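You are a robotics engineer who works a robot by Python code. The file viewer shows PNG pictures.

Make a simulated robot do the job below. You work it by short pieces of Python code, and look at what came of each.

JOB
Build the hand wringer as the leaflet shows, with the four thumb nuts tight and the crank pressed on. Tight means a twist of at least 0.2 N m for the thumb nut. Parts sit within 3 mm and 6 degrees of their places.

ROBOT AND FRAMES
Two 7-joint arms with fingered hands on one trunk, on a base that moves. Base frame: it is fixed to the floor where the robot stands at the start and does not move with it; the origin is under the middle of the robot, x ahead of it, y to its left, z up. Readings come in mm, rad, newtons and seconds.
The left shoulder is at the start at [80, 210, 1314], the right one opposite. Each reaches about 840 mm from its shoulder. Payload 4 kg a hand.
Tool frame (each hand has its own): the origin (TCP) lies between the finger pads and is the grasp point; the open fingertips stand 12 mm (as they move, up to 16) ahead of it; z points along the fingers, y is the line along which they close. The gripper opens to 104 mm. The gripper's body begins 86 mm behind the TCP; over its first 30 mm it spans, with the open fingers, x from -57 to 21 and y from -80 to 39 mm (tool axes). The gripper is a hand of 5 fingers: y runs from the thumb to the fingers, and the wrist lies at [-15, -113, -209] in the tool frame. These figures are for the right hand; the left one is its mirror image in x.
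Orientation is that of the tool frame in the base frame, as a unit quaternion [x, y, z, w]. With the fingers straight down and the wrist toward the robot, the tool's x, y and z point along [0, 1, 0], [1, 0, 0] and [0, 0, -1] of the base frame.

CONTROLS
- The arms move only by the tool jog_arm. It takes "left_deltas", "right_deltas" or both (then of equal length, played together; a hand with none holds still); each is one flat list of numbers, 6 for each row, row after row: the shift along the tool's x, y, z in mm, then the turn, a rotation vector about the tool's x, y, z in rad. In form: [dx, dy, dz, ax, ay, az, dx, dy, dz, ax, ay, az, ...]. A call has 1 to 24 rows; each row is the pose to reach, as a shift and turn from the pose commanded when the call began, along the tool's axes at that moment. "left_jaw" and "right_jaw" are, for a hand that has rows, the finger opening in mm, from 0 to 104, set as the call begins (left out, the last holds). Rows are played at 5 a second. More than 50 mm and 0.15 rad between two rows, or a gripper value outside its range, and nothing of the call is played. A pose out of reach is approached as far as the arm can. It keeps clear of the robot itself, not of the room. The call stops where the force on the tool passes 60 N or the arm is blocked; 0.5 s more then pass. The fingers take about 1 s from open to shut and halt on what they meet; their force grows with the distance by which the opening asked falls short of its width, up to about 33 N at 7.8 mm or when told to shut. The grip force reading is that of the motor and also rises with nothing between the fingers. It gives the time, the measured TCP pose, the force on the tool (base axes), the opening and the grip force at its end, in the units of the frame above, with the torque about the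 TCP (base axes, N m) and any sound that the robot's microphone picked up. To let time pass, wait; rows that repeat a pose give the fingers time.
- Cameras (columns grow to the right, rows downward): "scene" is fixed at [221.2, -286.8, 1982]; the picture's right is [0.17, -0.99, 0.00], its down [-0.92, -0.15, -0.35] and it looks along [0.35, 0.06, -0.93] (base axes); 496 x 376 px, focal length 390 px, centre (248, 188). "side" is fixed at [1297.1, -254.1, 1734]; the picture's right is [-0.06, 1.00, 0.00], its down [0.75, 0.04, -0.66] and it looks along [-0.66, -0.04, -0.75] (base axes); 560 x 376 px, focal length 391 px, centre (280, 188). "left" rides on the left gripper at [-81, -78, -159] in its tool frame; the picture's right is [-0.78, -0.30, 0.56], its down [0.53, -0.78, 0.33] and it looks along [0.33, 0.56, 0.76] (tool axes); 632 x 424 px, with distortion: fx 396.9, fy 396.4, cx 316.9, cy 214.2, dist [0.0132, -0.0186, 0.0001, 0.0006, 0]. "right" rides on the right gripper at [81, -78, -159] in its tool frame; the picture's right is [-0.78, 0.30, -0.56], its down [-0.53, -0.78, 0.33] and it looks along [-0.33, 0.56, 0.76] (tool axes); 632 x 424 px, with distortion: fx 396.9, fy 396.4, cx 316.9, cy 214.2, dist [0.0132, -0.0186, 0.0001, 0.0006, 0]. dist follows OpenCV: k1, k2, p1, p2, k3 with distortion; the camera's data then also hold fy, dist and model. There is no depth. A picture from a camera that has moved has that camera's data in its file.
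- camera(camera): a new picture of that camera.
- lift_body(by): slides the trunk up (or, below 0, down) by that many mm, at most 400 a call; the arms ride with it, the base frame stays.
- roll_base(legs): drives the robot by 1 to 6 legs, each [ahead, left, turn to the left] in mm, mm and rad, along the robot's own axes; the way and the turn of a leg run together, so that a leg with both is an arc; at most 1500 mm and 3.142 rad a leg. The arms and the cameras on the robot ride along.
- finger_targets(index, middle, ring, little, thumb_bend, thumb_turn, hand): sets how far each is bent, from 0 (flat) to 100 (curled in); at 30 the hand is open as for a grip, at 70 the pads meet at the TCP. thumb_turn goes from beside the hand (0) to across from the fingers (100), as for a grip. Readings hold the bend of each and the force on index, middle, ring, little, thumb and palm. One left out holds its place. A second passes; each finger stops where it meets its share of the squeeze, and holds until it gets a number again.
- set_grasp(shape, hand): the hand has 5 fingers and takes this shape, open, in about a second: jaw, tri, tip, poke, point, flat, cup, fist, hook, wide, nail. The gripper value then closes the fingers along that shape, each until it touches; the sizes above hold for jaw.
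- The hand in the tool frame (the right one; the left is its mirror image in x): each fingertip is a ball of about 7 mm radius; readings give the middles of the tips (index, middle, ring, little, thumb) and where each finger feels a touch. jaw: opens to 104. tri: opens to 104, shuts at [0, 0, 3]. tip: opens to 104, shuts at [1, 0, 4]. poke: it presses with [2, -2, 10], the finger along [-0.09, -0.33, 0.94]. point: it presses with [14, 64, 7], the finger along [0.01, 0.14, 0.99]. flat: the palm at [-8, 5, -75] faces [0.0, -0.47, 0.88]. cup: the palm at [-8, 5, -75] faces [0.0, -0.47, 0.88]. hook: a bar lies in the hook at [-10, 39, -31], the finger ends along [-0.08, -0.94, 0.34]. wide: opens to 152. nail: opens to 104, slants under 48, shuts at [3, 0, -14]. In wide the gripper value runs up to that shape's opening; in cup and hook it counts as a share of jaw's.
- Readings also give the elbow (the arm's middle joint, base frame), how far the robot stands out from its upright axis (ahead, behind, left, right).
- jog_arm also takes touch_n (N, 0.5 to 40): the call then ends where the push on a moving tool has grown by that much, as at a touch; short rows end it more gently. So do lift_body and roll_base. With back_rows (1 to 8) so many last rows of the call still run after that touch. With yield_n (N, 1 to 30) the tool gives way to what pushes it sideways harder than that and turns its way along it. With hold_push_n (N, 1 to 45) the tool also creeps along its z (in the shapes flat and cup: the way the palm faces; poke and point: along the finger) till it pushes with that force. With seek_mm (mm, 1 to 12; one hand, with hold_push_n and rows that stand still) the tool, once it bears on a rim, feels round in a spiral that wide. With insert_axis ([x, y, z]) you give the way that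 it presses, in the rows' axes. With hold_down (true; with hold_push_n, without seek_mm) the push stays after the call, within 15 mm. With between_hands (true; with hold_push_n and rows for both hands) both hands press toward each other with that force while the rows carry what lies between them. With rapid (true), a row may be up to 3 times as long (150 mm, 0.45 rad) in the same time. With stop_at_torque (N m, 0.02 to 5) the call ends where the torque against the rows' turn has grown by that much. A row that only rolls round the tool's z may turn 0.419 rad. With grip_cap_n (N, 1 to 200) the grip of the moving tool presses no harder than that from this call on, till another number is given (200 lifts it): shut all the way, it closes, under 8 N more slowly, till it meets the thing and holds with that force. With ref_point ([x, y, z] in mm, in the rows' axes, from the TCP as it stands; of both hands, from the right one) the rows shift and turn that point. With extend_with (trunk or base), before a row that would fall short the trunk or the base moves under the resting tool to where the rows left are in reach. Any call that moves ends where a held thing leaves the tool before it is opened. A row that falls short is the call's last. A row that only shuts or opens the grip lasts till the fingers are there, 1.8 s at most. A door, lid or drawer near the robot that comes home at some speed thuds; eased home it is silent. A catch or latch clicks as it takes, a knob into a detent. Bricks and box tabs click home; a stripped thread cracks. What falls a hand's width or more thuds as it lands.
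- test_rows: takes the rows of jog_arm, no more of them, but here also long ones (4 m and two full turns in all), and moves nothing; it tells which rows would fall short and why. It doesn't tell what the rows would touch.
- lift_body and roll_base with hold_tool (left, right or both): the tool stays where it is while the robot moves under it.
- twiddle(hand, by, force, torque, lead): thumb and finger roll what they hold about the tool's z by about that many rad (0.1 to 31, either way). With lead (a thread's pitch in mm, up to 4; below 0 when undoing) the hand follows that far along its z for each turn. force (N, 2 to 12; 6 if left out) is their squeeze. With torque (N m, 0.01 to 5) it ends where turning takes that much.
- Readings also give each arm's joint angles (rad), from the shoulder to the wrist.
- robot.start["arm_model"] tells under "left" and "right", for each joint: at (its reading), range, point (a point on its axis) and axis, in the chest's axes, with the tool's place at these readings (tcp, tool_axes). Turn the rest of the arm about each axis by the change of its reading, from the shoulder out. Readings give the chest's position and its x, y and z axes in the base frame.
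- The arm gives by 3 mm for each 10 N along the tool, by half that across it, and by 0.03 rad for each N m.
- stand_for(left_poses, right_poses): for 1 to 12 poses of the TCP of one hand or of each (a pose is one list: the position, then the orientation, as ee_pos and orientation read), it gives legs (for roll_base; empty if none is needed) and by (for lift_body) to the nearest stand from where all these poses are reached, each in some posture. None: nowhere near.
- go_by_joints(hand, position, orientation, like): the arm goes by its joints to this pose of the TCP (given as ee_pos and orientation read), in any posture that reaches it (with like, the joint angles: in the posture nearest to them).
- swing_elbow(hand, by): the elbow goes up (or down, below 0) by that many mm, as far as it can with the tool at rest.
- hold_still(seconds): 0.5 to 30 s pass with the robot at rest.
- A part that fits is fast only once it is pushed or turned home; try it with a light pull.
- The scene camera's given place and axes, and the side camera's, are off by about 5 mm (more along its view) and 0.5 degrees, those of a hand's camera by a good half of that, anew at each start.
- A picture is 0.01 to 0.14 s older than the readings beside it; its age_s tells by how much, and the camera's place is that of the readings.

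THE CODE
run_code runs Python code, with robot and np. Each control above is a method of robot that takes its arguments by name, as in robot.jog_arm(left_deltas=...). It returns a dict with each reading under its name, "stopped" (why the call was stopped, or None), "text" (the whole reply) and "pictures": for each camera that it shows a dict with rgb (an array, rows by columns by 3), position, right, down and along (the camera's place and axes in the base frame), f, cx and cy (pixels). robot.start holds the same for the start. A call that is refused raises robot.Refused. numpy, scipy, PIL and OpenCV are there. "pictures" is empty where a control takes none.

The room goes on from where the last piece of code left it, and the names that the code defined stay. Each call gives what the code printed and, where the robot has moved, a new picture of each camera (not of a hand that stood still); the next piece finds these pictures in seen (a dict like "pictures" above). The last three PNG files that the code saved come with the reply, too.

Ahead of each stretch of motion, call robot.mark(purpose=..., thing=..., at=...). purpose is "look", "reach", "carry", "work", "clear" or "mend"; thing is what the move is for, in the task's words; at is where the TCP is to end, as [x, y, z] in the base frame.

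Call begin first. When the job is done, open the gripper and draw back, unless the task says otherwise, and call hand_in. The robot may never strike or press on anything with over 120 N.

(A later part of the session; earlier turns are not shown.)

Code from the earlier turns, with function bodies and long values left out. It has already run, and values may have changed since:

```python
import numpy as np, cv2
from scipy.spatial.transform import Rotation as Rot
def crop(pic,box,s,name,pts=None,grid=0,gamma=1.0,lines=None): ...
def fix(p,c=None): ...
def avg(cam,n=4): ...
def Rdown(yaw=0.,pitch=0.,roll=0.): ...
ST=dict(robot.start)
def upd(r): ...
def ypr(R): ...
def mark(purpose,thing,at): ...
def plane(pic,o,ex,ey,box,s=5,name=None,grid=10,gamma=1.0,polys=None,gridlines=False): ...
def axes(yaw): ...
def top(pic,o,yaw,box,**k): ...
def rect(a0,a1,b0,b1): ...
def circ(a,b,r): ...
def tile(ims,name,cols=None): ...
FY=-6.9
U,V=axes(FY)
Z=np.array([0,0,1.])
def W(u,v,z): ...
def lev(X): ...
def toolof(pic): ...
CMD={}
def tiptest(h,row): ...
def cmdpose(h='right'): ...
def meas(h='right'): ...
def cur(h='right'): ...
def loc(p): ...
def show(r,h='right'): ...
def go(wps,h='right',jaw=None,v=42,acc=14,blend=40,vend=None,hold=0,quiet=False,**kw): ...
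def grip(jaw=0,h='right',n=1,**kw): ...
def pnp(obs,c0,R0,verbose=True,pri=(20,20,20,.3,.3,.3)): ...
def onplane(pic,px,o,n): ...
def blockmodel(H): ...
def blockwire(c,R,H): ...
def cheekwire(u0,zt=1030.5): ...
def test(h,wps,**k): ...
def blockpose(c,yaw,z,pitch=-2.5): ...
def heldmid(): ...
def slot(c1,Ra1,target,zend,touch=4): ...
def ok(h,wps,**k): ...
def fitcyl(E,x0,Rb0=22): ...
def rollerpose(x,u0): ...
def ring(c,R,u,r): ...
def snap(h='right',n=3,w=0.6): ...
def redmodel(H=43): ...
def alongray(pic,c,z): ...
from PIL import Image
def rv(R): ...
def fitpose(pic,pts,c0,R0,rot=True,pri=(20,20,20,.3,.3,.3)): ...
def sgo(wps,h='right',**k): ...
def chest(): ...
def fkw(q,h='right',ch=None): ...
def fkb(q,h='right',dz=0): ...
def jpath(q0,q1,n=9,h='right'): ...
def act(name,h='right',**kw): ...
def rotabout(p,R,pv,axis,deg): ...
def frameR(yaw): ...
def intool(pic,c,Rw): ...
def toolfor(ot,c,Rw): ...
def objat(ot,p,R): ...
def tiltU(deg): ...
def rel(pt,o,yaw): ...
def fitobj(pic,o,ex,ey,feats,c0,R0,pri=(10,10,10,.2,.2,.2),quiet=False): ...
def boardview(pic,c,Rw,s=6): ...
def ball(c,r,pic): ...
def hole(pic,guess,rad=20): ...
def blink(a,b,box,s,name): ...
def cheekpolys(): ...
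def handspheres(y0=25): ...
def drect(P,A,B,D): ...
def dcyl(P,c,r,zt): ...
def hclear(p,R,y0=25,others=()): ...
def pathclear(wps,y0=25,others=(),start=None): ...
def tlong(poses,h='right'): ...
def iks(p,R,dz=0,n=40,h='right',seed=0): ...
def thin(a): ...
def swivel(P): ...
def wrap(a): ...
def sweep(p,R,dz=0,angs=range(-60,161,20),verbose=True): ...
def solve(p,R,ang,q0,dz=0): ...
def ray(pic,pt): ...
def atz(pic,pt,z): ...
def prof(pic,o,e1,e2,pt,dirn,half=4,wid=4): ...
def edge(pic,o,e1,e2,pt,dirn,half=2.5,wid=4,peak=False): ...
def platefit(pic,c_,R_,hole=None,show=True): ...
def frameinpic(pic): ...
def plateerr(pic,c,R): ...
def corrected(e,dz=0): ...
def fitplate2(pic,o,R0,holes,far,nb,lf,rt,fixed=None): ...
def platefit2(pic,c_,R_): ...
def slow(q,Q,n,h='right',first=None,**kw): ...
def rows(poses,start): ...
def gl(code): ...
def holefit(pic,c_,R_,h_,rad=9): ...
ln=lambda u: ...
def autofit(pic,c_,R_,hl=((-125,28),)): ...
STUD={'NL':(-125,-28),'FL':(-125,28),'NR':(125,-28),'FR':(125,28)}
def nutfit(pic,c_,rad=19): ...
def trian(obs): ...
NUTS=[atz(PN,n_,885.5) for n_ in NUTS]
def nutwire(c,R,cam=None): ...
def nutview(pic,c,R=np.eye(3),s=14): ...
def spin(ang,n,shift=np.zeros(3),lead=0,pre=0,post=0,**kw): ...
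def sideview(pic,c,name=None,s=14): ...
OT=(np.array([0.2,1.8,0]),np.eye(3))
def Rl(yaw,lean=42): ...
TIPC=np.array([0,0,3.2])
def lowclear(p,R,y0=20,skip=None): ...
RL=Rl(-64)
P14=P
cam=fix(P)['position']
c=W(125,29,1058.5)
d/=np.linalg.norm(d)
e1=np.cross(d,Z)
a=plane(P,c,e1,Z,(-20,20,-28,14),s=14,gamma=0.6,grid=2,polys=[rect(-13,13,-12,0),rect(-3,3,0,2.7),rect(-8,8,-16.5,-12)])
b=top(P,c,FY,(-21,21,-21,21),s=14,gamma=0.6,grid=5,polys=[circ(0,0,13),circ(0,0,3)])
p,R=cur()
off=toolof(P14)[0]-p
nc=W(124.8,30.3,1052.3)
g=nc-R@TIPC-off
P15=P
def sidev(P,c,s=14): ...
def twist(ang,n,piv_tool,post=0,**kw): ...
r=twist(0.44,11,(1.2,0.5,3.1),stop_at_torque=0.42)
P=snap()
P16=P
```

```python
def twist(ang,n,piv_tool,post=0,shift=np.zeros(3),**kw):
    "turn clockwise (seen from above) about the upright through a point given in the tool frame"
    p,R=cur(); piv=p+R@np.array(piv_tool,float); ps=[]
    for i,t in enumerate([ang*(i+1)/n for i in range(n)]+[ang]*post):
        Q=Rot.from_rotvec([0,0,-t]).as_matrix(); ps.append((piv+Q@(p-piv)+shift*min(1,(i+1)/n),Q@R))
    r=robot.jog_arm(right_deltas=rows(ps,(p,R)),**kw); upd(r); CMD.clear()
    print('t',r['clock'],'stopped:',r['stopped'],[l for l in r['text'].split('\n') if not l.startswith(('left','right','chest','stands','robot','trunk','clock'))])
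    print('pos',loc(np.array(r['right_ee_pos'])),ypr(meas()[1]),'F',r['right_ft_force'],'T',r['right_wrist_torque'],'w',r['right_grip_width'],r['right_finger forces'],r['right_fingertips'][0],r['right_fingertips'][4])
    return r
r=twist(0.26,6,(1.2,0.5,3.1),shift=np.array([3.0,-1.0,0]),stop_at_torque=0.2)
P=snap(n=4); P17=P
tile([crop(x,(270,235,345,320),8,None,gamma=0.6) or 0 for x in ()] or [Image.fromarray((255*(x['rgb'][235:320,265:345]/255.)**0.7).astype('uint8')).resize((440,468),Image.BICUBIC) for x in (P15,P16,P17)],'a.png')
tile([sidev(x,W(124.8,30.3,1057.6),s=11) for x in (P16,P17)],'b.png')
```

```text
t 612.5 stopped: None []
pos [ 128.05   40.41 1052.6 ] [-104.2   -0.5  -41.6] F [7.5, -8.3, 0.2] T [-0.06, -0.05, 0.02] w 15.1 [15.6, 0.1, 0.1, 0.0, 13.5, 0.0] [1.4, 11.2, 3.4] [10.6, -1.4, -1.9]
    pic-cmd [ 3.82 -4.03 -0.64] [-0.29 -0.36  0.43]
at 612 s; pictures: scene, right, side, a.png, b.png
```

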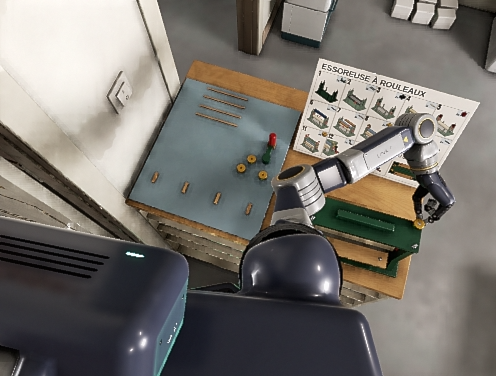

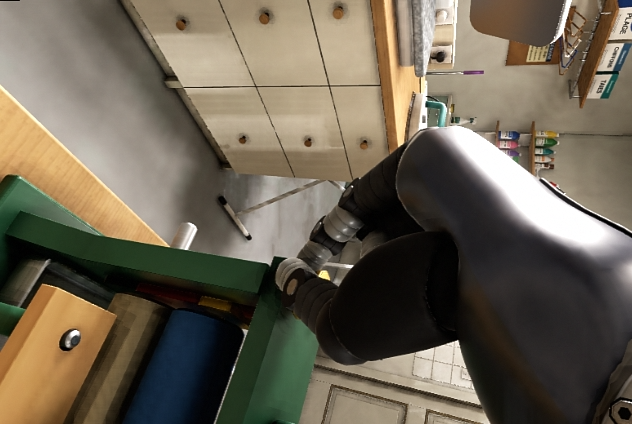

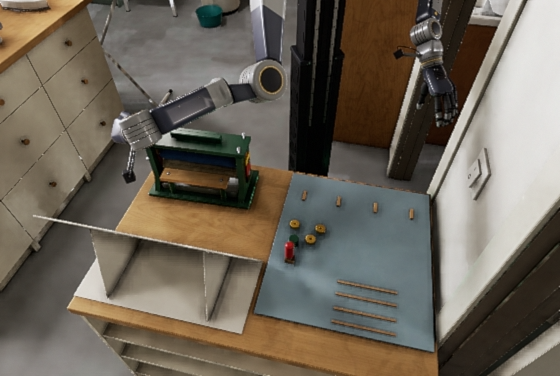

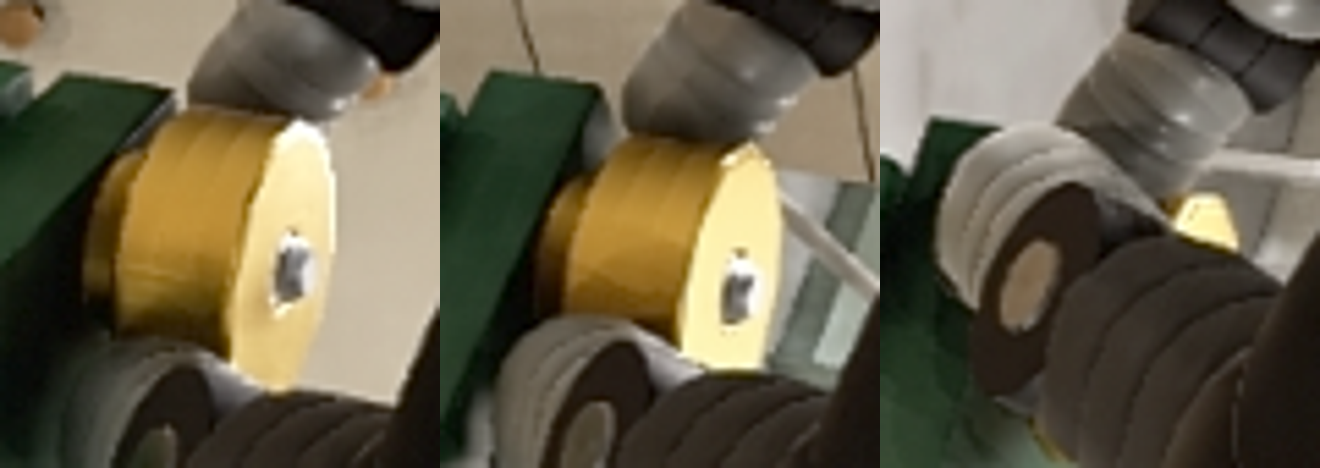

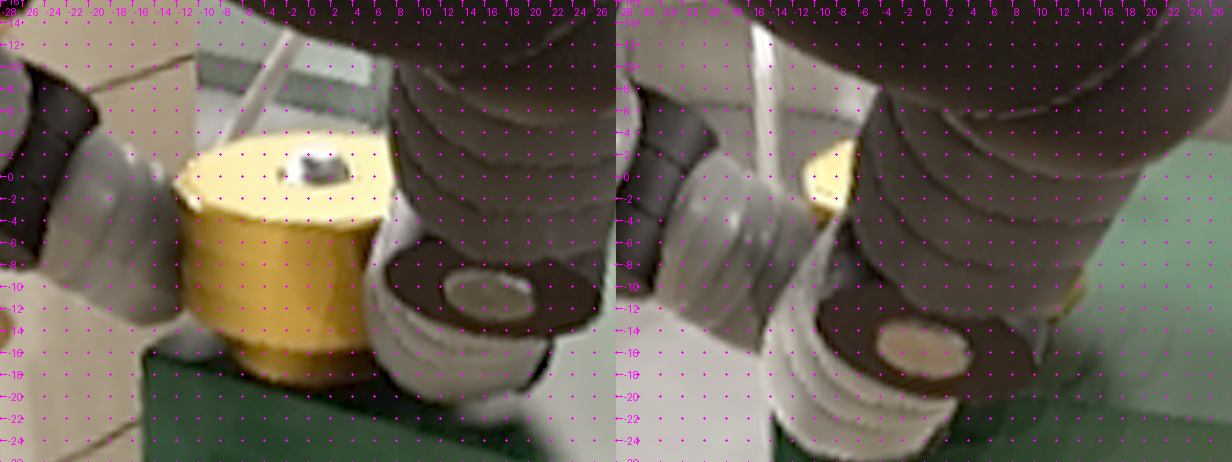

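```python
G15=(np.array([540.04,-646.62,1053.85]),Rl(-64))
mark('mend','thumb nut',G15[0])
r=grip(38)
r=sgo([G15],v=25,acc=10)
Pa=snap(n=4)
r=grip(0,grip_cap_n=200)
P18=snap(n=4)
print(ST['right_touch'])
tile([sidev(x,W(124.8,30.3,1057.6),s=11) for x in (P15,Pa,P18)],'b.png',cols=2)
```

```text
t 614.3 | cmd [ 543.58 -648.45 1053.54] loc [ 124.45   35.43 1053.54] ypr [-104.1   -0.   -42. ] read-cmd [ 2.62 -2.25  0.76] [-0.32 -0.17  0.17] 
    F [1.0, -0.2, 0.1] T [-0.02, 0.02, 0.0] w 38.8 ff [0.0, 0.1, 0.1, 0.0, 0.0, 0.0] elbow [508.3, -335.0, 1219.7]
    tips [[-0.5, 26.2, 3.2], [-7.9, -4.3, -46.7], [-24.6, -6.5, -55.0], [-36.2, -8.2, -62.8], [0.0, -28.1, 2.5]] [55.0, 93.0, 95.0, 96.0, 54.0, 100.0]
t 616.7 | cmd [ 540.04 -646.62 1053.85] loc [ 123.05   31.71 1053.85] ypr [-64.   0. -42.] read-cmd [-0.54  0.82  0.55] [-0.01  0.22  0.22] 
    F [-0.7, -0.1, 0.4] T [0.0, -0.02, 0.0] w 38.7 ff [0.0, 0.1, 0.0, 0.0, 0.0, 0.0] elbow [396.0, -281.1, 1148.1]
    pic-cmd [ 0.41 -0.85  1.8 ] [0.04 0.22 0.36]
t 618.5 | cmd [ 540.04 -646.62 1053.85] loc [ 123.05   31.71 1053.85] ypr [-64.   0. -42.] read-cmd [-0.54 -0.08  0.45] [ 0.05  0.35 -0.18] 
    F [-1.2, 1.1, -0.1] T [-0.03, 0.01, -0.06] w 17.6 ff [29.8, 0.1, 0.0, 0.0, 31.5, 0.0] elbow [396.0, -281.1, 1148.1]
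    tips [[0.7, 17.0, 4.2], [-8.1, -4.2, -53.0], [-25.1, -6.8, -60.9], [-36.0, -7.9, -67.1], [0.8, -14.7, 2.3]] [61.0, 97.0, 99.0, 100.0, 63.0, 100.0]
    pic-cmd [-0.68 -1.08  0.39] [-0.01  0.15  0.09]
[[0.8, 15.0, 2.7], None, None, None, [1.0, -11.1, 2.7]]
at 619 s; pictures: scene, right, side, b.png
```

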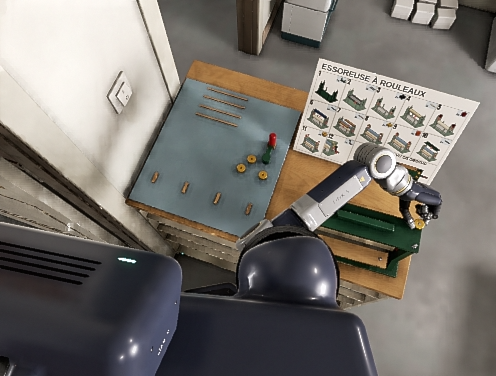

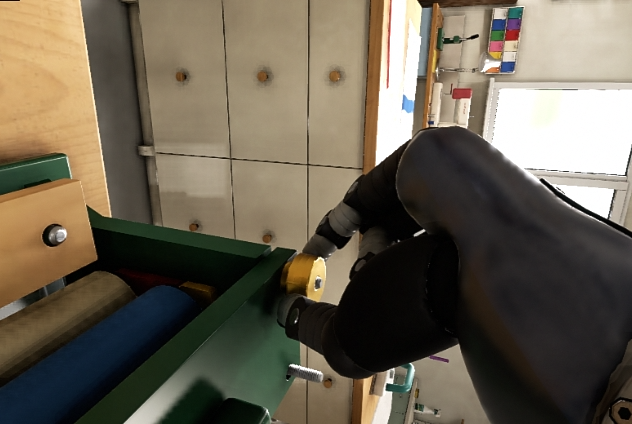

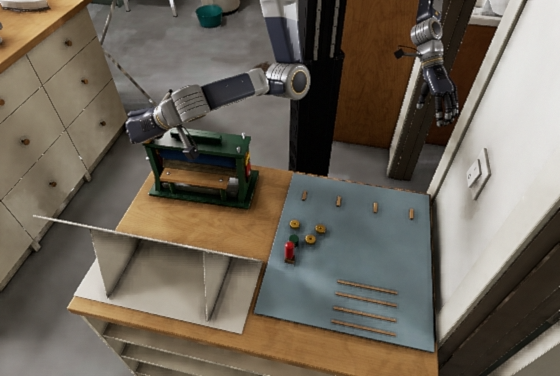

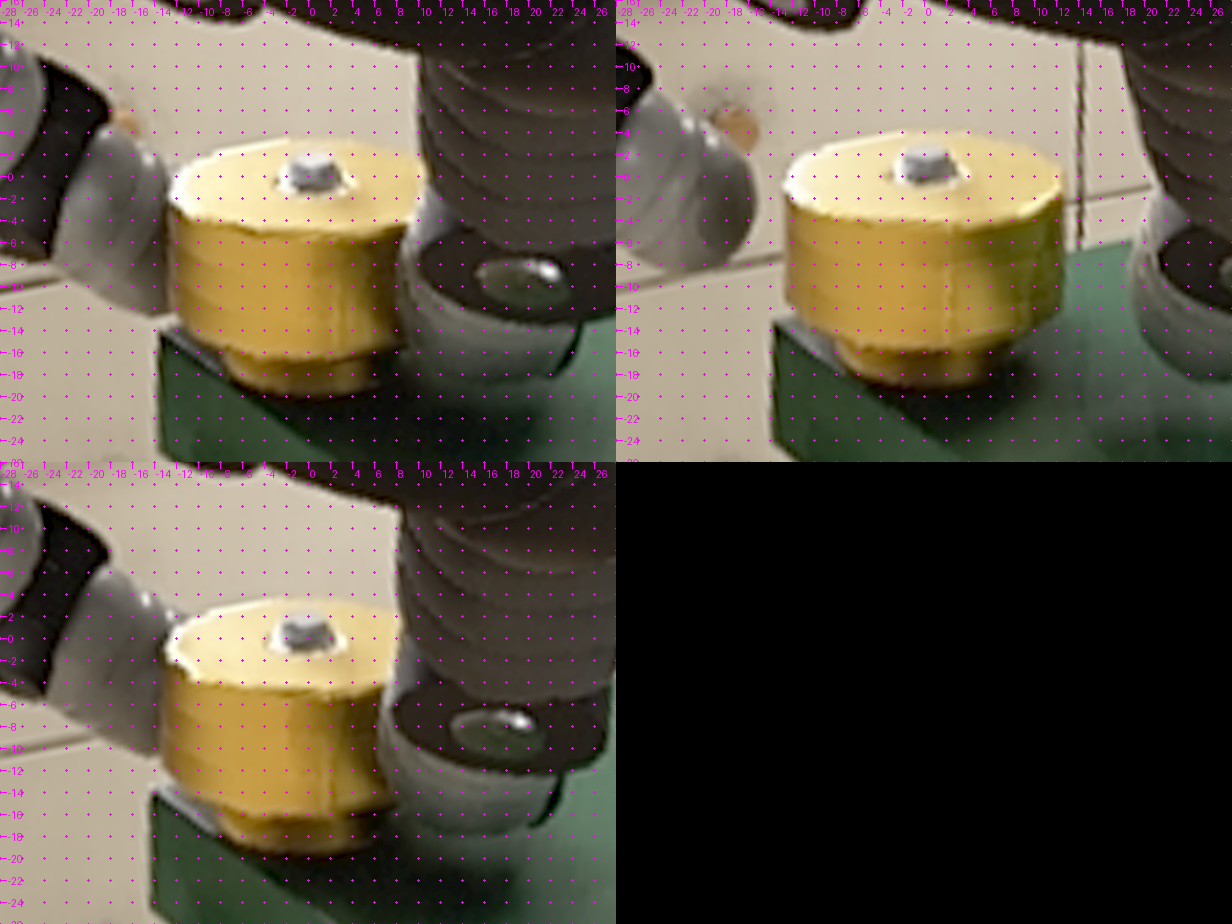

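```python
import inspect
p,R=cur(); 
robot.mark(purpose='work',thing='thumb nut',at=[float(x) for x in p])
PA=avg('right',3)
print(ST['right_wrist_torque'],ST['right_finger forces'])
r=twist(np.radians(10),5,(1.2,0.5,3.1),post=2,stop_at_torque=0.34)
print(r['text'])
```

```text
[-0.03, 0.01, -0.06] [29.8, 0.1, 0.0, 0.0, 31.5, 0.0]
t 620.1 stopped: None []
pos [ 122.85   32.35 1053.1 ] [-74.   -0.3 -41.9] F [0.2, 0.1, -0.6] T [-0.07, -0.02, 0.14] w 17.7 [29.4, 0.0, 0.1, 0.1, 30.3, 0.1] [1.5, 16.7, 4.6] [-1.3, -15.9, 2.4]
clock: 620.1
left_ee_pos: [311.4, 154.5, 989.4]
left_orientation: [0.57, 0.817, 0.071, 0.052]
left_ft_force: [0.1, -0.5, -0.5]
left_mean force: [0.02, -0.2, -0.71]
left_wrist_torque: [-0.01, -0.01, -0.01]
left_grip_width: 103.7
left_gripper_force: 0.0
left_shape: jaw
left_bend: [30.0, 30.0, 30.0, 30.0, 30.0, 97.0]
left_finger forces: [0.0, 0.0, 0.1, 0.0, 0.0, 0.1]
left_fingertips: [[-5.3, 57.6, 3.1], [11.5, 60.0, 4.4], [27.4, 60.3, 1.0], [42.5, 56.8, -19.0], [0.5, -59.0, 1.6]]
left_joint angles: [-0.728, -1.059, 0.209, 2.128, -0.667, -0.499, 1.189]
left_elbow: [-104.5, 171.6, 1298.1]
right_ee_pos: [540.7, -646.5, 1053.1]
right_orientation: [0.925, 0.131, -0.354, 0.052]
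right_ft_force: [0.2, 0.1, -0.6]
right_mean force: [-0.32, 0.66, 0.01]
right_wrist_torque: [-0.07, -0.02, 0.14]
right_grip_width: 17.7
right_gripper_force: 32.8
right_shape: tip
right_bend: [62.0, 100.0, 100.0, 100.0, 63.0, 100.0]
right_finger forces: [29.4, 0.0, 0.1, 0.1, 30.3, 0.1]
right_fingertips: [[1.5, 16.7, 4.6], [-7.8, -2.4, -57.6], [-25.1, -4.5, -65.6], [-36.9, -4.8, -70.4], [-1.3, -15.9, 2.4]]
right_touch: [[0.8, 15.1, 4.3], -, -, -, [-0.1, -10.9, 2.0]]
right_joint angles: [0.204, 0.522, 0.953, 1.389, -1.306, -1.367, 0.278]
right_elbow: [429.6, -285.5, 1164.7]
right joints allow a turn about the tool's z of: [1.396, -2.793]
trunk travel left (down, up): [-804.0, 36.0]
robot x, y, heading: [145.2, -148.5, 0.354]
stands out: [396.0, 270.0, 460.0, 647.0]
chest position: [148.7, -151.0, 1427.7]
chest axes: [[0.9388, 0.3445, -0.001], [-0.3445, 0.9388, 0.0003], [0.001, 0.0001, 1.0]]
at 620 s; pictures: scene, right, side
```

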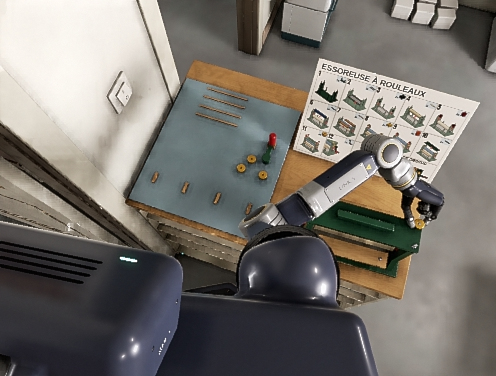

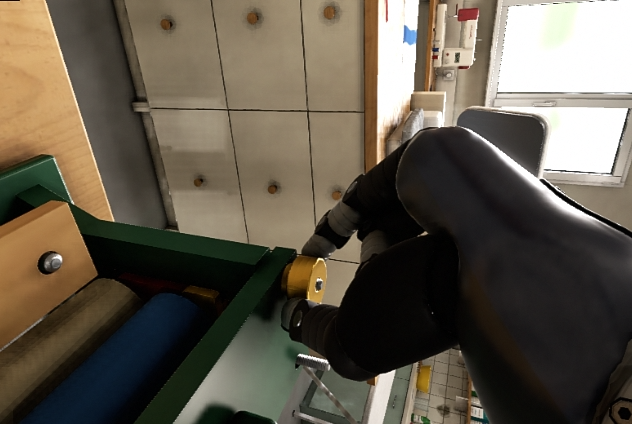

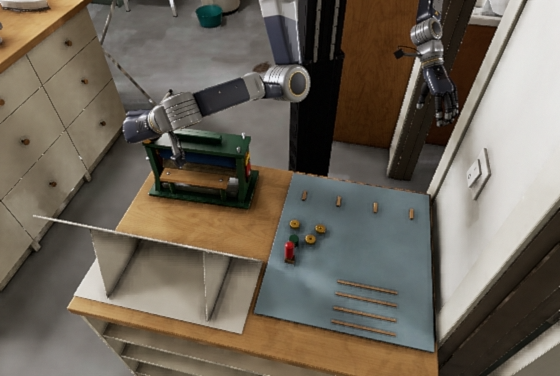

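```python
PB=avg('right',3)
r=twist(np.radians(7),4,(1.2,0.5,3.1),post=2,stop_at_torque=0.2)
print(r['right_touch'])
PC=avg('right',3)
```

```text
t 622.4 stopped: None []
pos [ 124.2   31.1 1053.2] [-80.6  -0.2 -42. ] F [0.5, -1.2, -0.1] T [-0.1, -0.03, 0.29] w 17.4 [32.8, 0.0, 0.1, 0.0, 31.0, 0.1] [-0.1, 16.5, 3.3] [-2.3, -15.7, 3.1]
[[-0.3, 12.6, 3.4], None, None, None, [-1.7, -12.3, 2.3]]
at 622 s; pictures: scene, right, side
```

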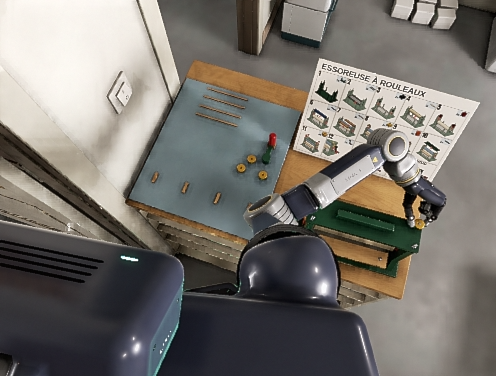

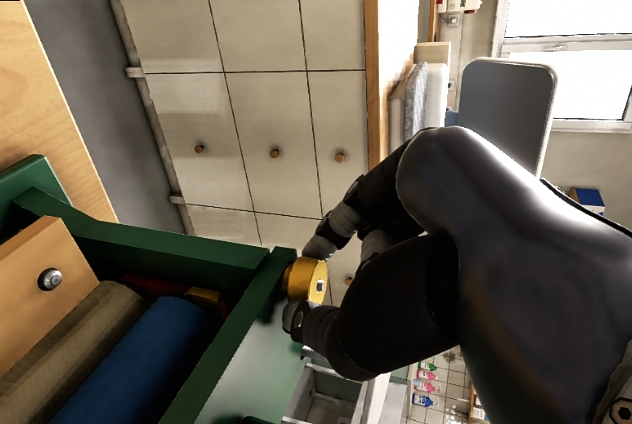

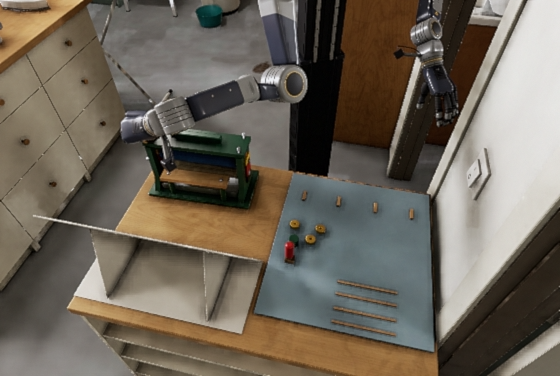

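```python
c=W(125,28,1057.6)
ims=[]
for P in (PA,PB,PC):
    ims.append(plane(P,c,U,V,(-22,22,-22,22),s=10,gamma=0.6,grid=5))
print(type(ims[0]))
tile(ims,'t.png') if False else None
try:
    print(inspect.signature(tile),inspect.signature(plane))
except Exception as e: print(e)
ims2=[]
for P in (PA,PB,PC):
    a=P['rgb'][240:320,265:345].astype(float); a=255*(a/255)**0.7
    ims2.append(np.array(Image.fromarray(a.astype('uint8')).resize((560,560),Image.BICUBIC)))
Image.fromarray(np.hstack(ims2)).save('t.png')
```

```text
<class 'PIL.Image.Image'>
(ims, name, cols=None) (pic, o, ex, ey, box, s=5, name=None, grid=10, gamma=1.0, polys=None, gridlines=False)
at 622 s; pictures: t.png
```

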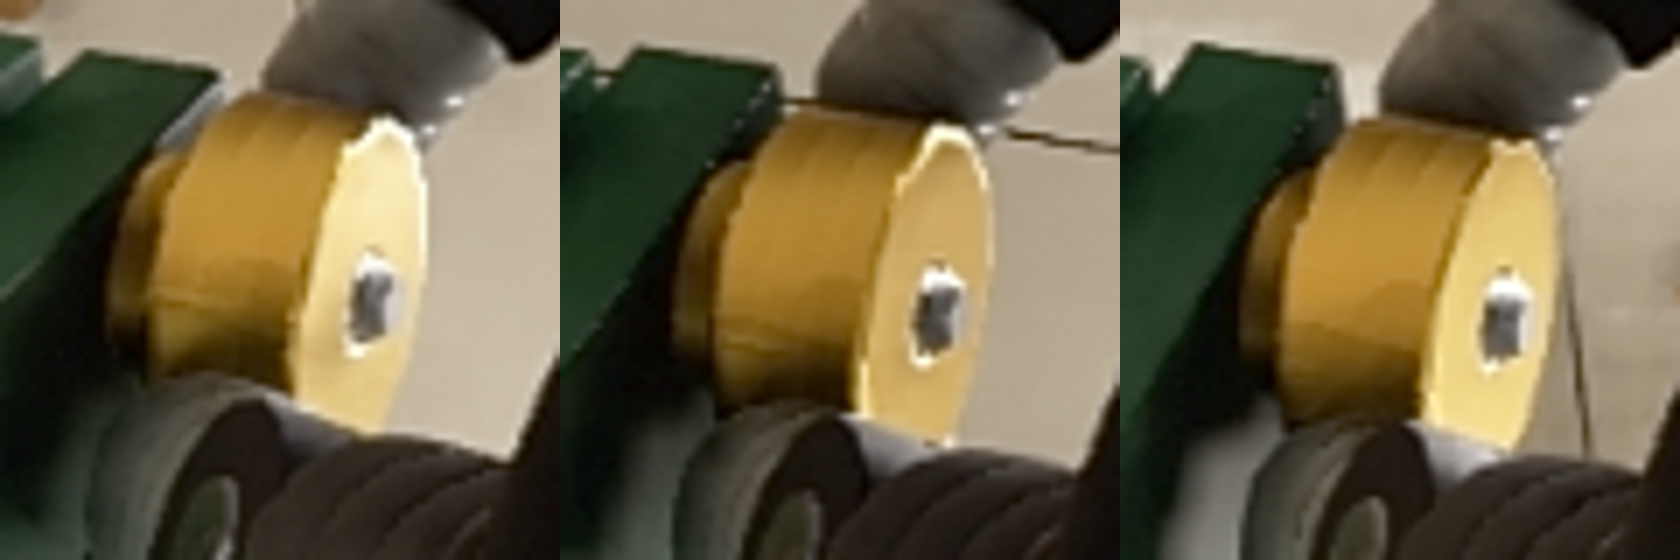

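```python
p,R=cur(); print(p,ypr(R),TIPC)
def leanpose(k,yaw,lean=42,zc=1051.6):
    u,v=STUD[k]; c=W(u,v,zc); Q=Rl(yaw,lean); return c-Q@np.array([1.0,0.5,3.1]),Q
print(leanpose('FR',-81)[0],loc(p+R@np.array([1.0,0.5,3.1])))
up=p+np.array([0,0,45.])
for k in ('NR','NL','FL'):
    for yaw in (35,20,5,-10,-25,-40,-55):
        u,v=STUD[k]
        ps=[(up,R),(W(60,60,1110),Rdown(-40)),(np.array([671,-247,930.]),Rdown(-24.5)),(W(u,v,1110),Rdown(yaw)),(W(u,v,1055),Rdown(yaw)),leanpose(k,yaw),leanpose(k,yaw-22)]
        t=tlong(ps)
        print(k,yaw,lowclear(*leanpose(k,yaw),skip=k),lowclear(*leanpose(k,yaw-22),skip=k),hclear(*leanpose(k,yaw))[0],t[:110].replace('\n',' '))
```

```text
[ 540.11 -646.92 1053.7 ] [-81.   0. -42.] [0.  0.  3.2]
[ 537.37 -647.43 1054.57] [ 124.18   30.67 1050.73]
NR 35 [  1.  16. 171. 187.  22.] [  1.  17. 145. 171.  17.] 271.0 every row is in reach right fingertips at the last pose, as now bent (base frame): [[497.0, -639.0, 1052.0], [
NR 20 [  1.  15. 163. 175.  18.] [  1.  22. 101. 142.  12.] 268.0 every row is in reach right fingertips at the last pose, as now bent (base frame): [[497.0, -643.0, 1052.0], [
NR 5 [  1.  19. 121. 163.  14.] [ 1. 29. 64. 98.  6.] 265.0 every row is in reach right fingertips at the last pose, as now bent (base frame): [[496.0, -647.0, 1052.0], [
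NR -10 [  1.  25.  79. 118.   9.] [ 1. 31. 49. 64.  4.] 263.0 every row is in reach right fingertips at the last pose, as now bent (base frame): [[494.0, -651.0, 1052.0], [
NR -25 [ 1. 32. 53. 78.  5.] [ 1. 21. 65. 54.  6.] 259.0 every row is in reach right fingertips at the last pose, as now bent (base frame): [[491.0, -654.0, 1052.0], [
NR -40 [ 1. 26. 54. 55.  5.] [  1.  12. 102.  74.   9.] 255.0 every row is in reach right fingertips at the last pose, as now bent (base frame): [[488.0, -657.0, 1052.0], [
NR -55 [ 1. 15. 83. 62.  7.] [  2.   7. 147. 113.  16.] 248.0 every row is in reach right fingertips at the last pose, as now bent (base frame): [[484.0, -658.0, 1052.0], [
NL 35 [  1.  46.  22. 215. 225.] [  1.  53.  17. 222. 233.] 283.0 every row is in reach right fingertips at the last pose, as now bent (base frame): [[526.0, -390.0, 1052.0], [
NL 20 [  1.  51.  18. 220. 230.] [  1.  48.  12. 227. 232.] 280.0 every row is in reach right fingertips at the last pose, as now bent (base frame): [[526.0, -395.0, 1052.0], [
NL 5 [  1.  50.  14. 225. 235.] [  1.  43.   6. 225. 227.] 277.0 every row is in reach right fingertips at the last pose, as now bent (base frame): [[525.0, -399.0, 1052.0], [
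NL -10 [  1.  45.   9. 228. 230.] [  1.  38.   4. 220. 223.] 275.0 every row is in reach right fingertips at the last pose, as now bent (base frame): [[523.0, -403.0, 1052.0], [
NL -25 [  1.  40.   5. 223. 225.] [  1.  34.   6. 216. 219.] 272.0 every row is in reach right fingertips at the last pose, as now bent (base frame): [[520.0, -406.0, 1052.0], [
NL -40 [  1.  36.   5. 218. 221.] [  1.  30.   9. 213. 214.] 268.0 every row is in reach right fingertips at the last pose, as now bent (base frame): [[517.0, -408.0, 1052.0], [
NL -55 [  1.  33.   7. 214. 217.] [  1.  24.  16. 207. 207.] 267.0 every row is in reach right fingertips at the last pose, as now bent (base frame): [[512.0, -410.0, 1052.0], [
FL 35 [  2.  33.   1. 218. 215.] [  2.  39.   1. 224. 222.] 235.0 every row is in reach right fingertips at the last pose, as now bent (base frame): [[581.0, -397.0, 1052.0], [
FL 20 [  2.  37.   1. 222. 220.] [  2.  45.   5. 229. 227.] 233.0 every row is in reach right fingertips at the last pose, as now bent (base frame): [[582.0, -401.0, 1052.0], [
FL 5 [  2.  42.   3. 227. 225.] [  2.  50.  12. 235. 225.] 230.0 every row is in reach right fingertips at the last pose, as now bent (base frame): [[581.0, -405.0, 1052.0], [
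FL -10 [  2.  48.   9. 232. 228.] [  2.  51.  17. 231. 220.] 228.0 every row is in reach right fingertips at the last pose, as now bent (base frame): [[579.0, -409.0, 1052.0], [
FL -25 [  2.  53.  15. 233. 223.] [  2.  46.  21. 226. 216.] 224.0 every row is in reach right fingertips at the last pose, as now bent (base frame): [[576.0, -412.0, 1052.0], [
FL -40 [  2.  48.  19. 228. 218.] [  1.  41.  26. 222. 213.] 220.0 every row is in reach right fingertips at the last pose, as now bent (base frame): [[572.0, -415.0, 1052.0], [
FL -55 [  2.  43.  23. 223. 214.] [  1.  36.  31. 218. 207.] 219.0 every row is in reach right fingertips at the last pose, as now bent (base frame): [[568.0, -416.0, 1052.0], [
at 622 s; pictures: scene, side
```

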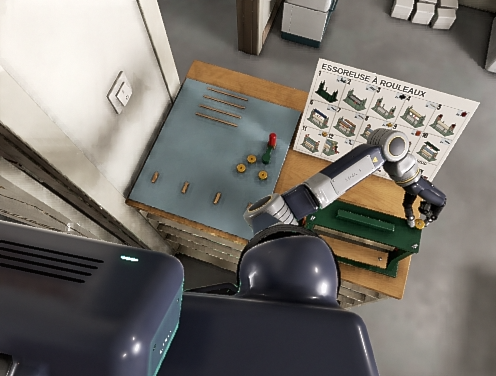

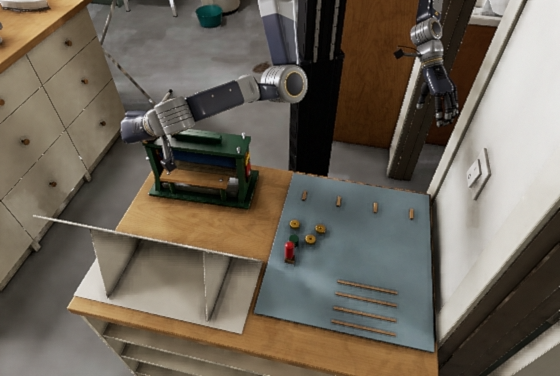

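```python
p,R=cur()
Rp=Rdown(-54.5); n2=np.array([*NUTS[2][:2],926.])
wps=[(p+np.array([0,0,48.]),Rl(-76,32)),(W(-120,75,1108),Rdown(-58,0,-6)),(n2+np.array([-4,-6,90.]),Rp),(n2,Rp)]
print(pathclear(wps), ok('right',wps))
robot.mark(purpose='clear',thing='thumb nut',at=[float(x) for x in wps[0][0]])
r=grip(36,n=1); print(r['right_finger forces'],r['right_wrist_torque'],r['right_ft_force'],r['right_grip_width'])
robot.mark(purpose='reach',thing='thumb nut',at=[float(n2[0]),float(n2[1]),883.4])
r=sgo(wps,jaw=38)
PN2=snap()
print(loc(meas()[0]),meas()[0],ypr(meas()[1]))
```

```text
[array([139., 308.]), array([199., 257.]), array([152.,  95.]), array([108.,  59.])] (16, 'every row is in reach')
t 623.9 | cmd [ 540.11 -646.92 1053.7 ] loc [ 123.34   31.82 1053.7 ] ypr [-81.   0. -42.] read-cmd [ 1.19  1.62 -0.5 ] [-0.04 -0.02  0.26] 
    F [0.5, 0.0, 0.7] T [0.01, 0.03, -0.04] w 37.6 ff [0.0, 0.1, 0.0, 0.0, 0.0, 0.1] elbow [452.0, -292.3, 1176.1]
    tips [[-0.1, 24.7, 3.3], [-8.7, -4.4, -48.7], [-25.1, -5.6, -56.7], [-37.7, -9.2, -61.3], [-0.6, -26.3, 3.4]] [55.0, 93.0, 96.0, 96.0, 56.0, 100.0]
[0.0, 0.1, 0.0, 0.0, 0.0, 0.1] [0.01, 0.03, -0.04] [0.5, 0.0, 0.7] 37.6
t 628.4 | cmd [ 671.06 -247.1   926.  ] loc [-288.97  115.55  926.  ] ypr [-54.5   0.    0. ] read-cmd [ 0.24 -0.4  -0.1 ] [-0.18  0.18  0.14] 
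    F [0.6, -0.3, -0.5] T [0.0, 0.02, -0.01] w 38.9 ff [0.0, 0.0, 0.1, 0.0, 0.0, 0.0] elbow [302.7, -248.7, 1138.8]
    pic-cmd [ 0.54 -0.83  0.08] [-0.29 -0.06  0.28]
[-288.6   115.83  925.9 ] [ 671.3 -247.5  925.9] [-54.4  -0.   -0.3]
at 628 s; pictures: scene, right, side
```

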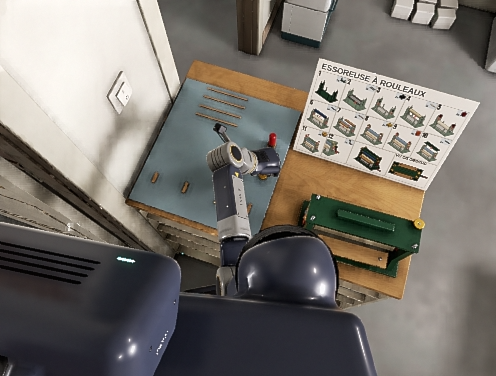

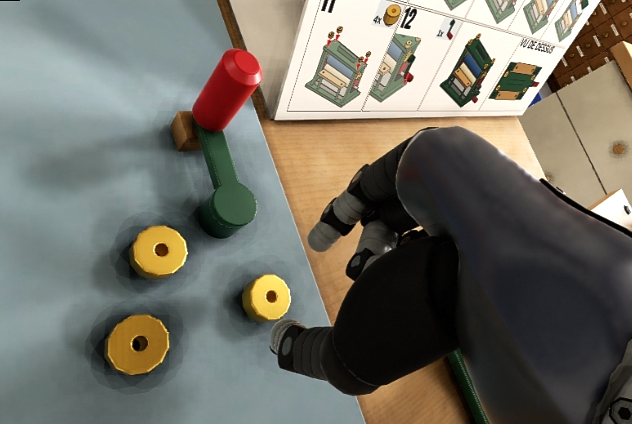

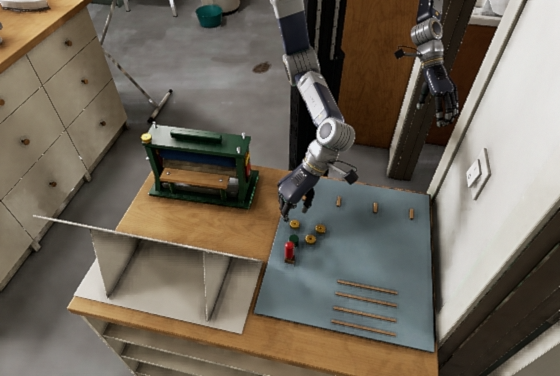

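```python
c0=np.array([*NUTS[2][:2],885.5])
c,d=nutfit(PN2,c0); print(c,d,c-c0)
for i in (0,1):
    ci=np.array([*NUTS[i][:2],885.5]); print(i,nutfit(PN2,ci)[0]-ci)
tile([nutview(PN2,c)],'t.png')
print(OT)
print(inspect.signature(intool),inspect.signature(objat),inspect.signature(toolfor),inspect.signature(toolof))
```

```text
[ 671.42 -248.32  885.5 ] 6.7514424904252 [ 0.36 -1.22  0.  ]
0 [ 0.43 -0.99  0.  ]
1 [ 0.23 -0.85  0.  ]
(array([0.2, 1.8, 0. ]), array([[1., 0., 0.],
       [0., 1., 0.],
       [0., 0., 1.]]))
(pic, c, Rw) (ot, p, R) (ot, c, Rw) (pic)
at 628 s; pictures: t.png
```

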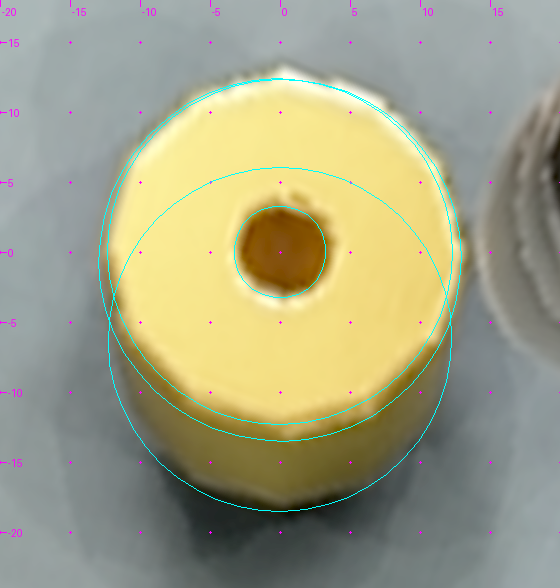

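```python
g=np.array([670.9,-247.6,883.4])
r=sgo([(g,Rp)],v=20,acc=8,touch_n=6)
r=grip(10,grip_cap_n=9)
PG2=snap()
print(r['right_touch'])
```

```text
t 630.4 | cmd [ 670.9 -247.6  883.4] loc [-288.45  115.44  883.4 ] ypr [-54.5   0.    0. ] read-cmd [ 0.7  0.5 -0.3] [-0.18  0.18  0.14] 
    F [0.3, -0.4, -0.2] T [0.01, -0.01, 0.0] w 38.9 ff [0.0, 0.0, 0.0, 0.1, 0.0, 0.1] elbow [305.6, -250.0, 1137.2]
t 631.5 | cmd [ 670.9 -247.6  883.4] loc [-288.45  115.44  883.4 ] ypr [-54.5   0.    0. ] read-cmd [ 0.5  0.3 -0.3] [-0.18  0.18  0.14] 
    F [0.8, -0.4, -0.3] T [0.02, -0.04, -0.03] w 23.1 ff [7.0, 0.0, 0.0, 0.1, 7.1, 0.0] elbow [305.6, -250.0, 1137.2]
    tips [[0.6, 17.0, 3.6], [-9.0, -2.8, -50.5], [-24.9, -6.9, -60.1], [-36.2, -7.7, -64.7], [0.0, -18.2, 3.3]] [62.0, 96.0, 98.0, 99.0, 61.0, 100.0]
    pic-cmd [ 1.29 -1.02  1.11] [-0.26 -0.04  0.24]
[[0.2, 13.4, 4.3], None, None, None, [0.0, -13.6, 3.7]]
at 632 s; pictures: scene, right, side
```

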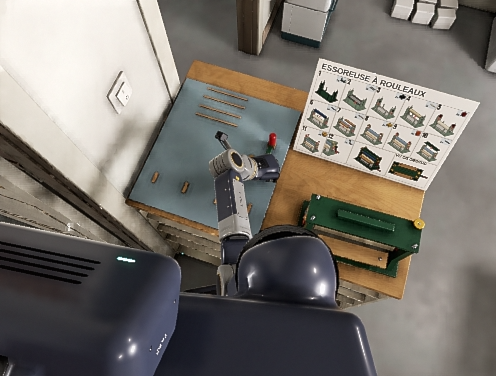

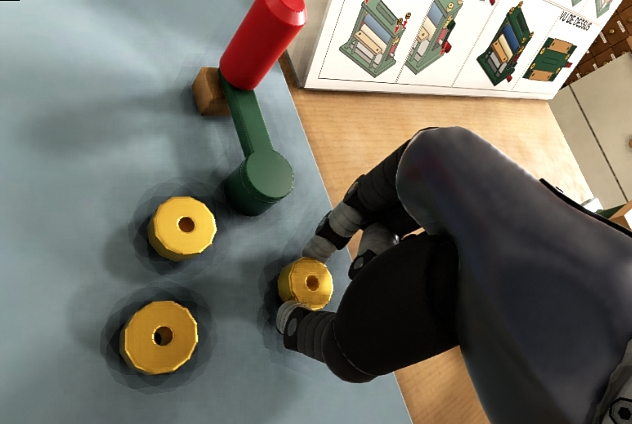

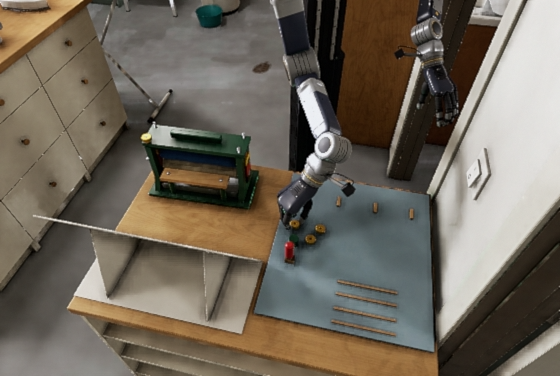

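```python
c,d=nutfit(PG2,np.array([671.6,-248.4,885.5])); print(c,d)
pt,Rt=toolof(PG2); 
ot2=Rt.T@(c-pt); print('nut top in tool',ot2, toolof(fix(PG2))[0] if False else '')
OT=(np.array([ot2[0],ot2[1],0.]),np.eye(3))
Rs=Rdown(-45); u,v=STUD['FL']
h=W(u-0.5,v+0.7,1094.)-Rs@OT[0]
p,R=cur()
wps=[(p+np.array([0,0,70.]),Rp),(np.array([640,-300,1060.]),Rdown(-50)),(h+np.array([8,18,14.]),Rs),(h,Rs)]
print(pathclear(wps),[loc(w[0]) for w in wps])
robot.mark(purpose='carry',thing='thumb nut',at=[float(h[0]),float(h[1]),1059.])
r=sgo(wps,v=32,acc=9)
PH2=snap()
print(r['right_touch'],r['right_finger forces'])
```

```text
[ 670.94 -248.02  885.5 ] 6.887735871593231
nut top in tool [-0.49 -0.58 -1.43] 
[array([91., 57.]), array([120.,  64.]), array([185., 153.]), array([249., 258.])] [array([-288.45,  115.44,  953.4 ]), array([-232.82,   90.82, 1060.  ]), array([-144.33,   35.31, 1108.  ]), array([-125.53,   29.45, 1094.  ])]
t 634.7 | cmd [ 566.61 -399.46 1094.  ] loc [-125.53   29.45 1094.  ] ypr [-45.   0.   0.] read-cmd [-0.41 -0.64  1.  ] [-0.15  0.06  0.18] 
    F [-0.9, 0.4, -0.9] T [0.0, -0.01, 0.0] w 21.2 ff [7.5, 0.0, 0.1, 0.0, 7.5, 0.1] elbow [230.8, -410.3, 1147.2]
    pic-cmd [-0.33 -1.07  1.27] [-0.07 -0.03  0.17]
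[[-0.1, 12.7, 3.8], None, None, None, [-0.4, -13.3, 2.2]] [7.5, 0.0, 0.1, 0.0, 7.5, 0.1]
at 635 s; pictures: scene, right, side
```

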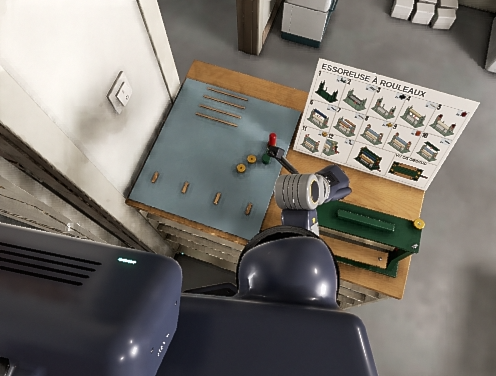

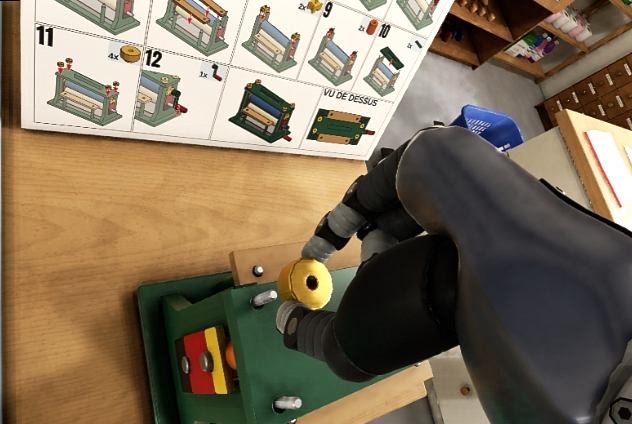

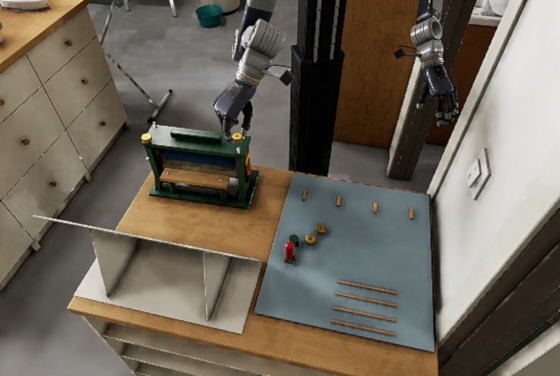

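```python
blink(PG2,PH2,(250,235,350,335),7,'b.png')
pt,Rt=toolof(PH2)
cn=pt+Rt@ot2
c,d=nutfit(PH2,cn); print('nut',loc(c),d,loc(cn))
st=W(u,v,1061.)
im1=plane(PH2,st,U,V,(-14,14,-14,14),s=18,gamma=0.7,grid=2,polys=[circ(0,0,3)] if True else None)
im2=plane(PH2,W(u,v,1042.),U,V,(-14,14,-14,14),s=18,gamma=0.7,grid=2,polys=[circ(0,0,3),circ(0,0,3.5)])
tile([im1,im2],'t.png')
crop(PH2,(235,245,345,325),8,'c.png',gamma=0.7)
```

```text
nut [-130.02   29.52 1096.19] 7.357862831158184 [-124.84   28.58 1096.19]
at 635 s; pictures: b.png, t.png, c.png
```

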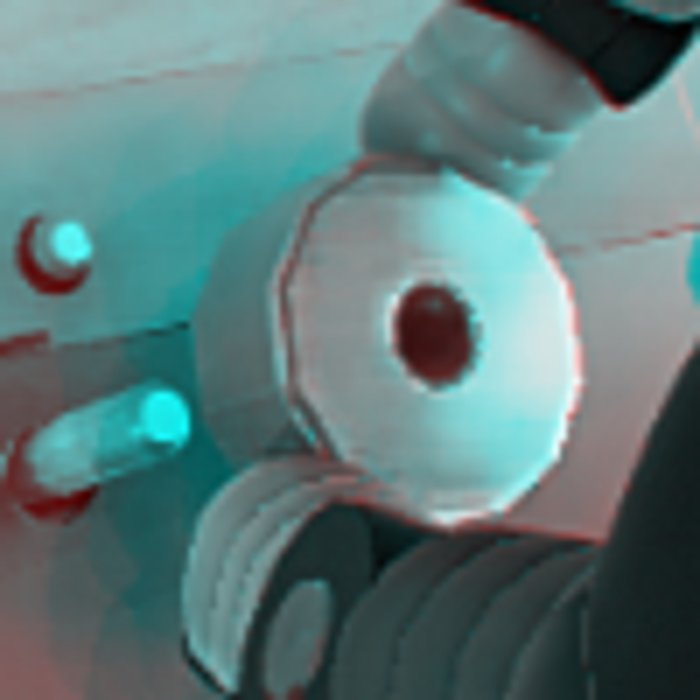

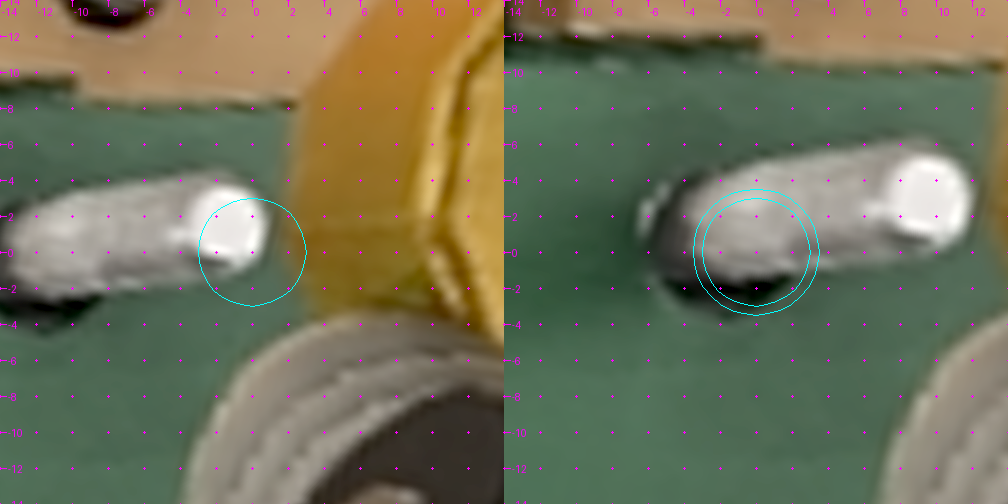

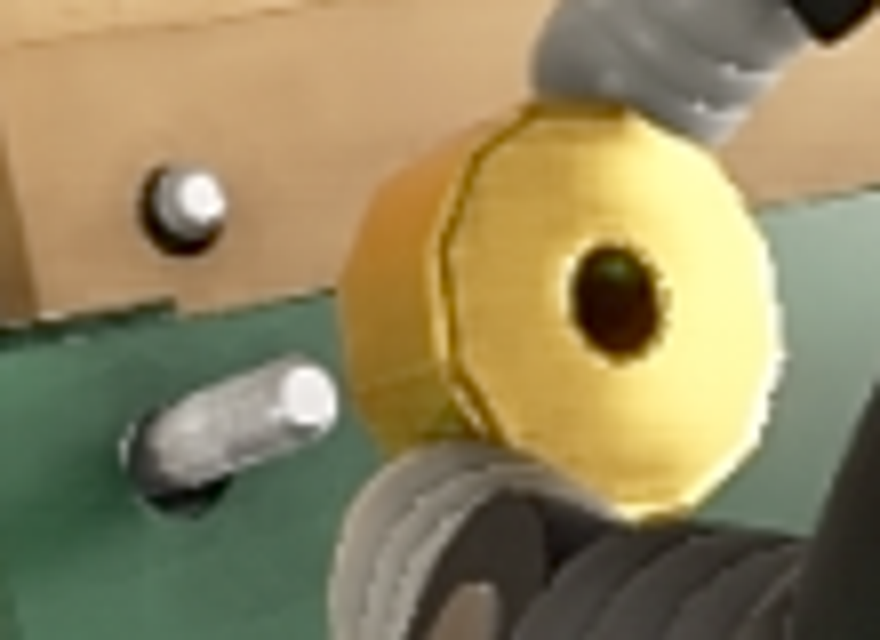

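```python
ims=[plane(PH2,W(*STUD[k],1061.),U,V,(-10,10,-10,10),s=25,gamma=0.9,grid=2,polys=[circ(-1.2,1.4,2.2)]) for k in ('FL','NL')]
tile(ims,'t.png'); print(loc(fix(PH2)['position']))
```

```text
[-236.18   14.67 1251.44]
at 635 s; pictures: t.png
```

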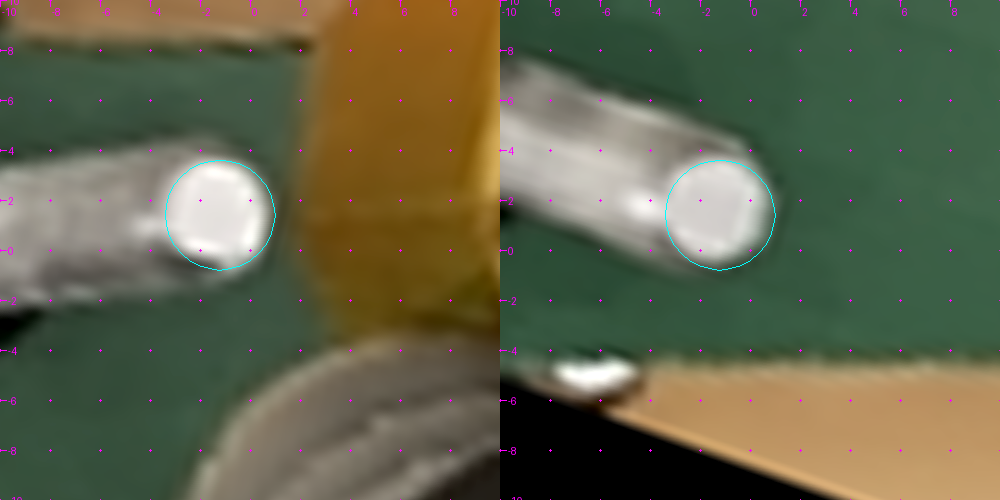

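```python
p,R=cur()
q=p-1.1*U+0.9*V
r=sgo([(np.array([q[0],q[1],1080.]),R),(np.array([q[0],q[1],1055.]),R)],v=8,acc=4,blend=4,touch_n=2.5)
print(r['stopped'],loc(meas()[0]),r['right_touch'])
PD2=snap()
```

```text
t 637.0 | cmd [ 567.62 -398.34 1058.  ] loc [-126.76   30.33 1058.  ] ypr [-45.   0.   0.] read-cmd [-0.33 -1.16  1.  ] [-0.11 -0.04 -0.09] 
    F [-0.1, -0.8, 0.6] T [0.04, -0.03, 0.01] w 20.7 ff [8.3, 0.1, 0.0, 0.0, 7.5, 0.0] elbow [214.4, -432.2, 1160.9]
   > stopped in row 6 (right hand): the force on the tool changed by as much as was asked; the commanded pose now lies on the row's line, as far along as the tool got
stopped in row 6 (right hand): the force on the tool changed by as much as was asked; the commanded pose now lies on the row's line, as far along as the tool got [-125.57   30.15 1059.  ] [[0.2, 12.6, 3.2], None, None, None, [-0.2, -12.1, 3.2]]
    pic-cmd [-0.75 -1.64  3.04] [-0.16 -0.2   0.07]
at 637 s; pictures: scene, right, side
```

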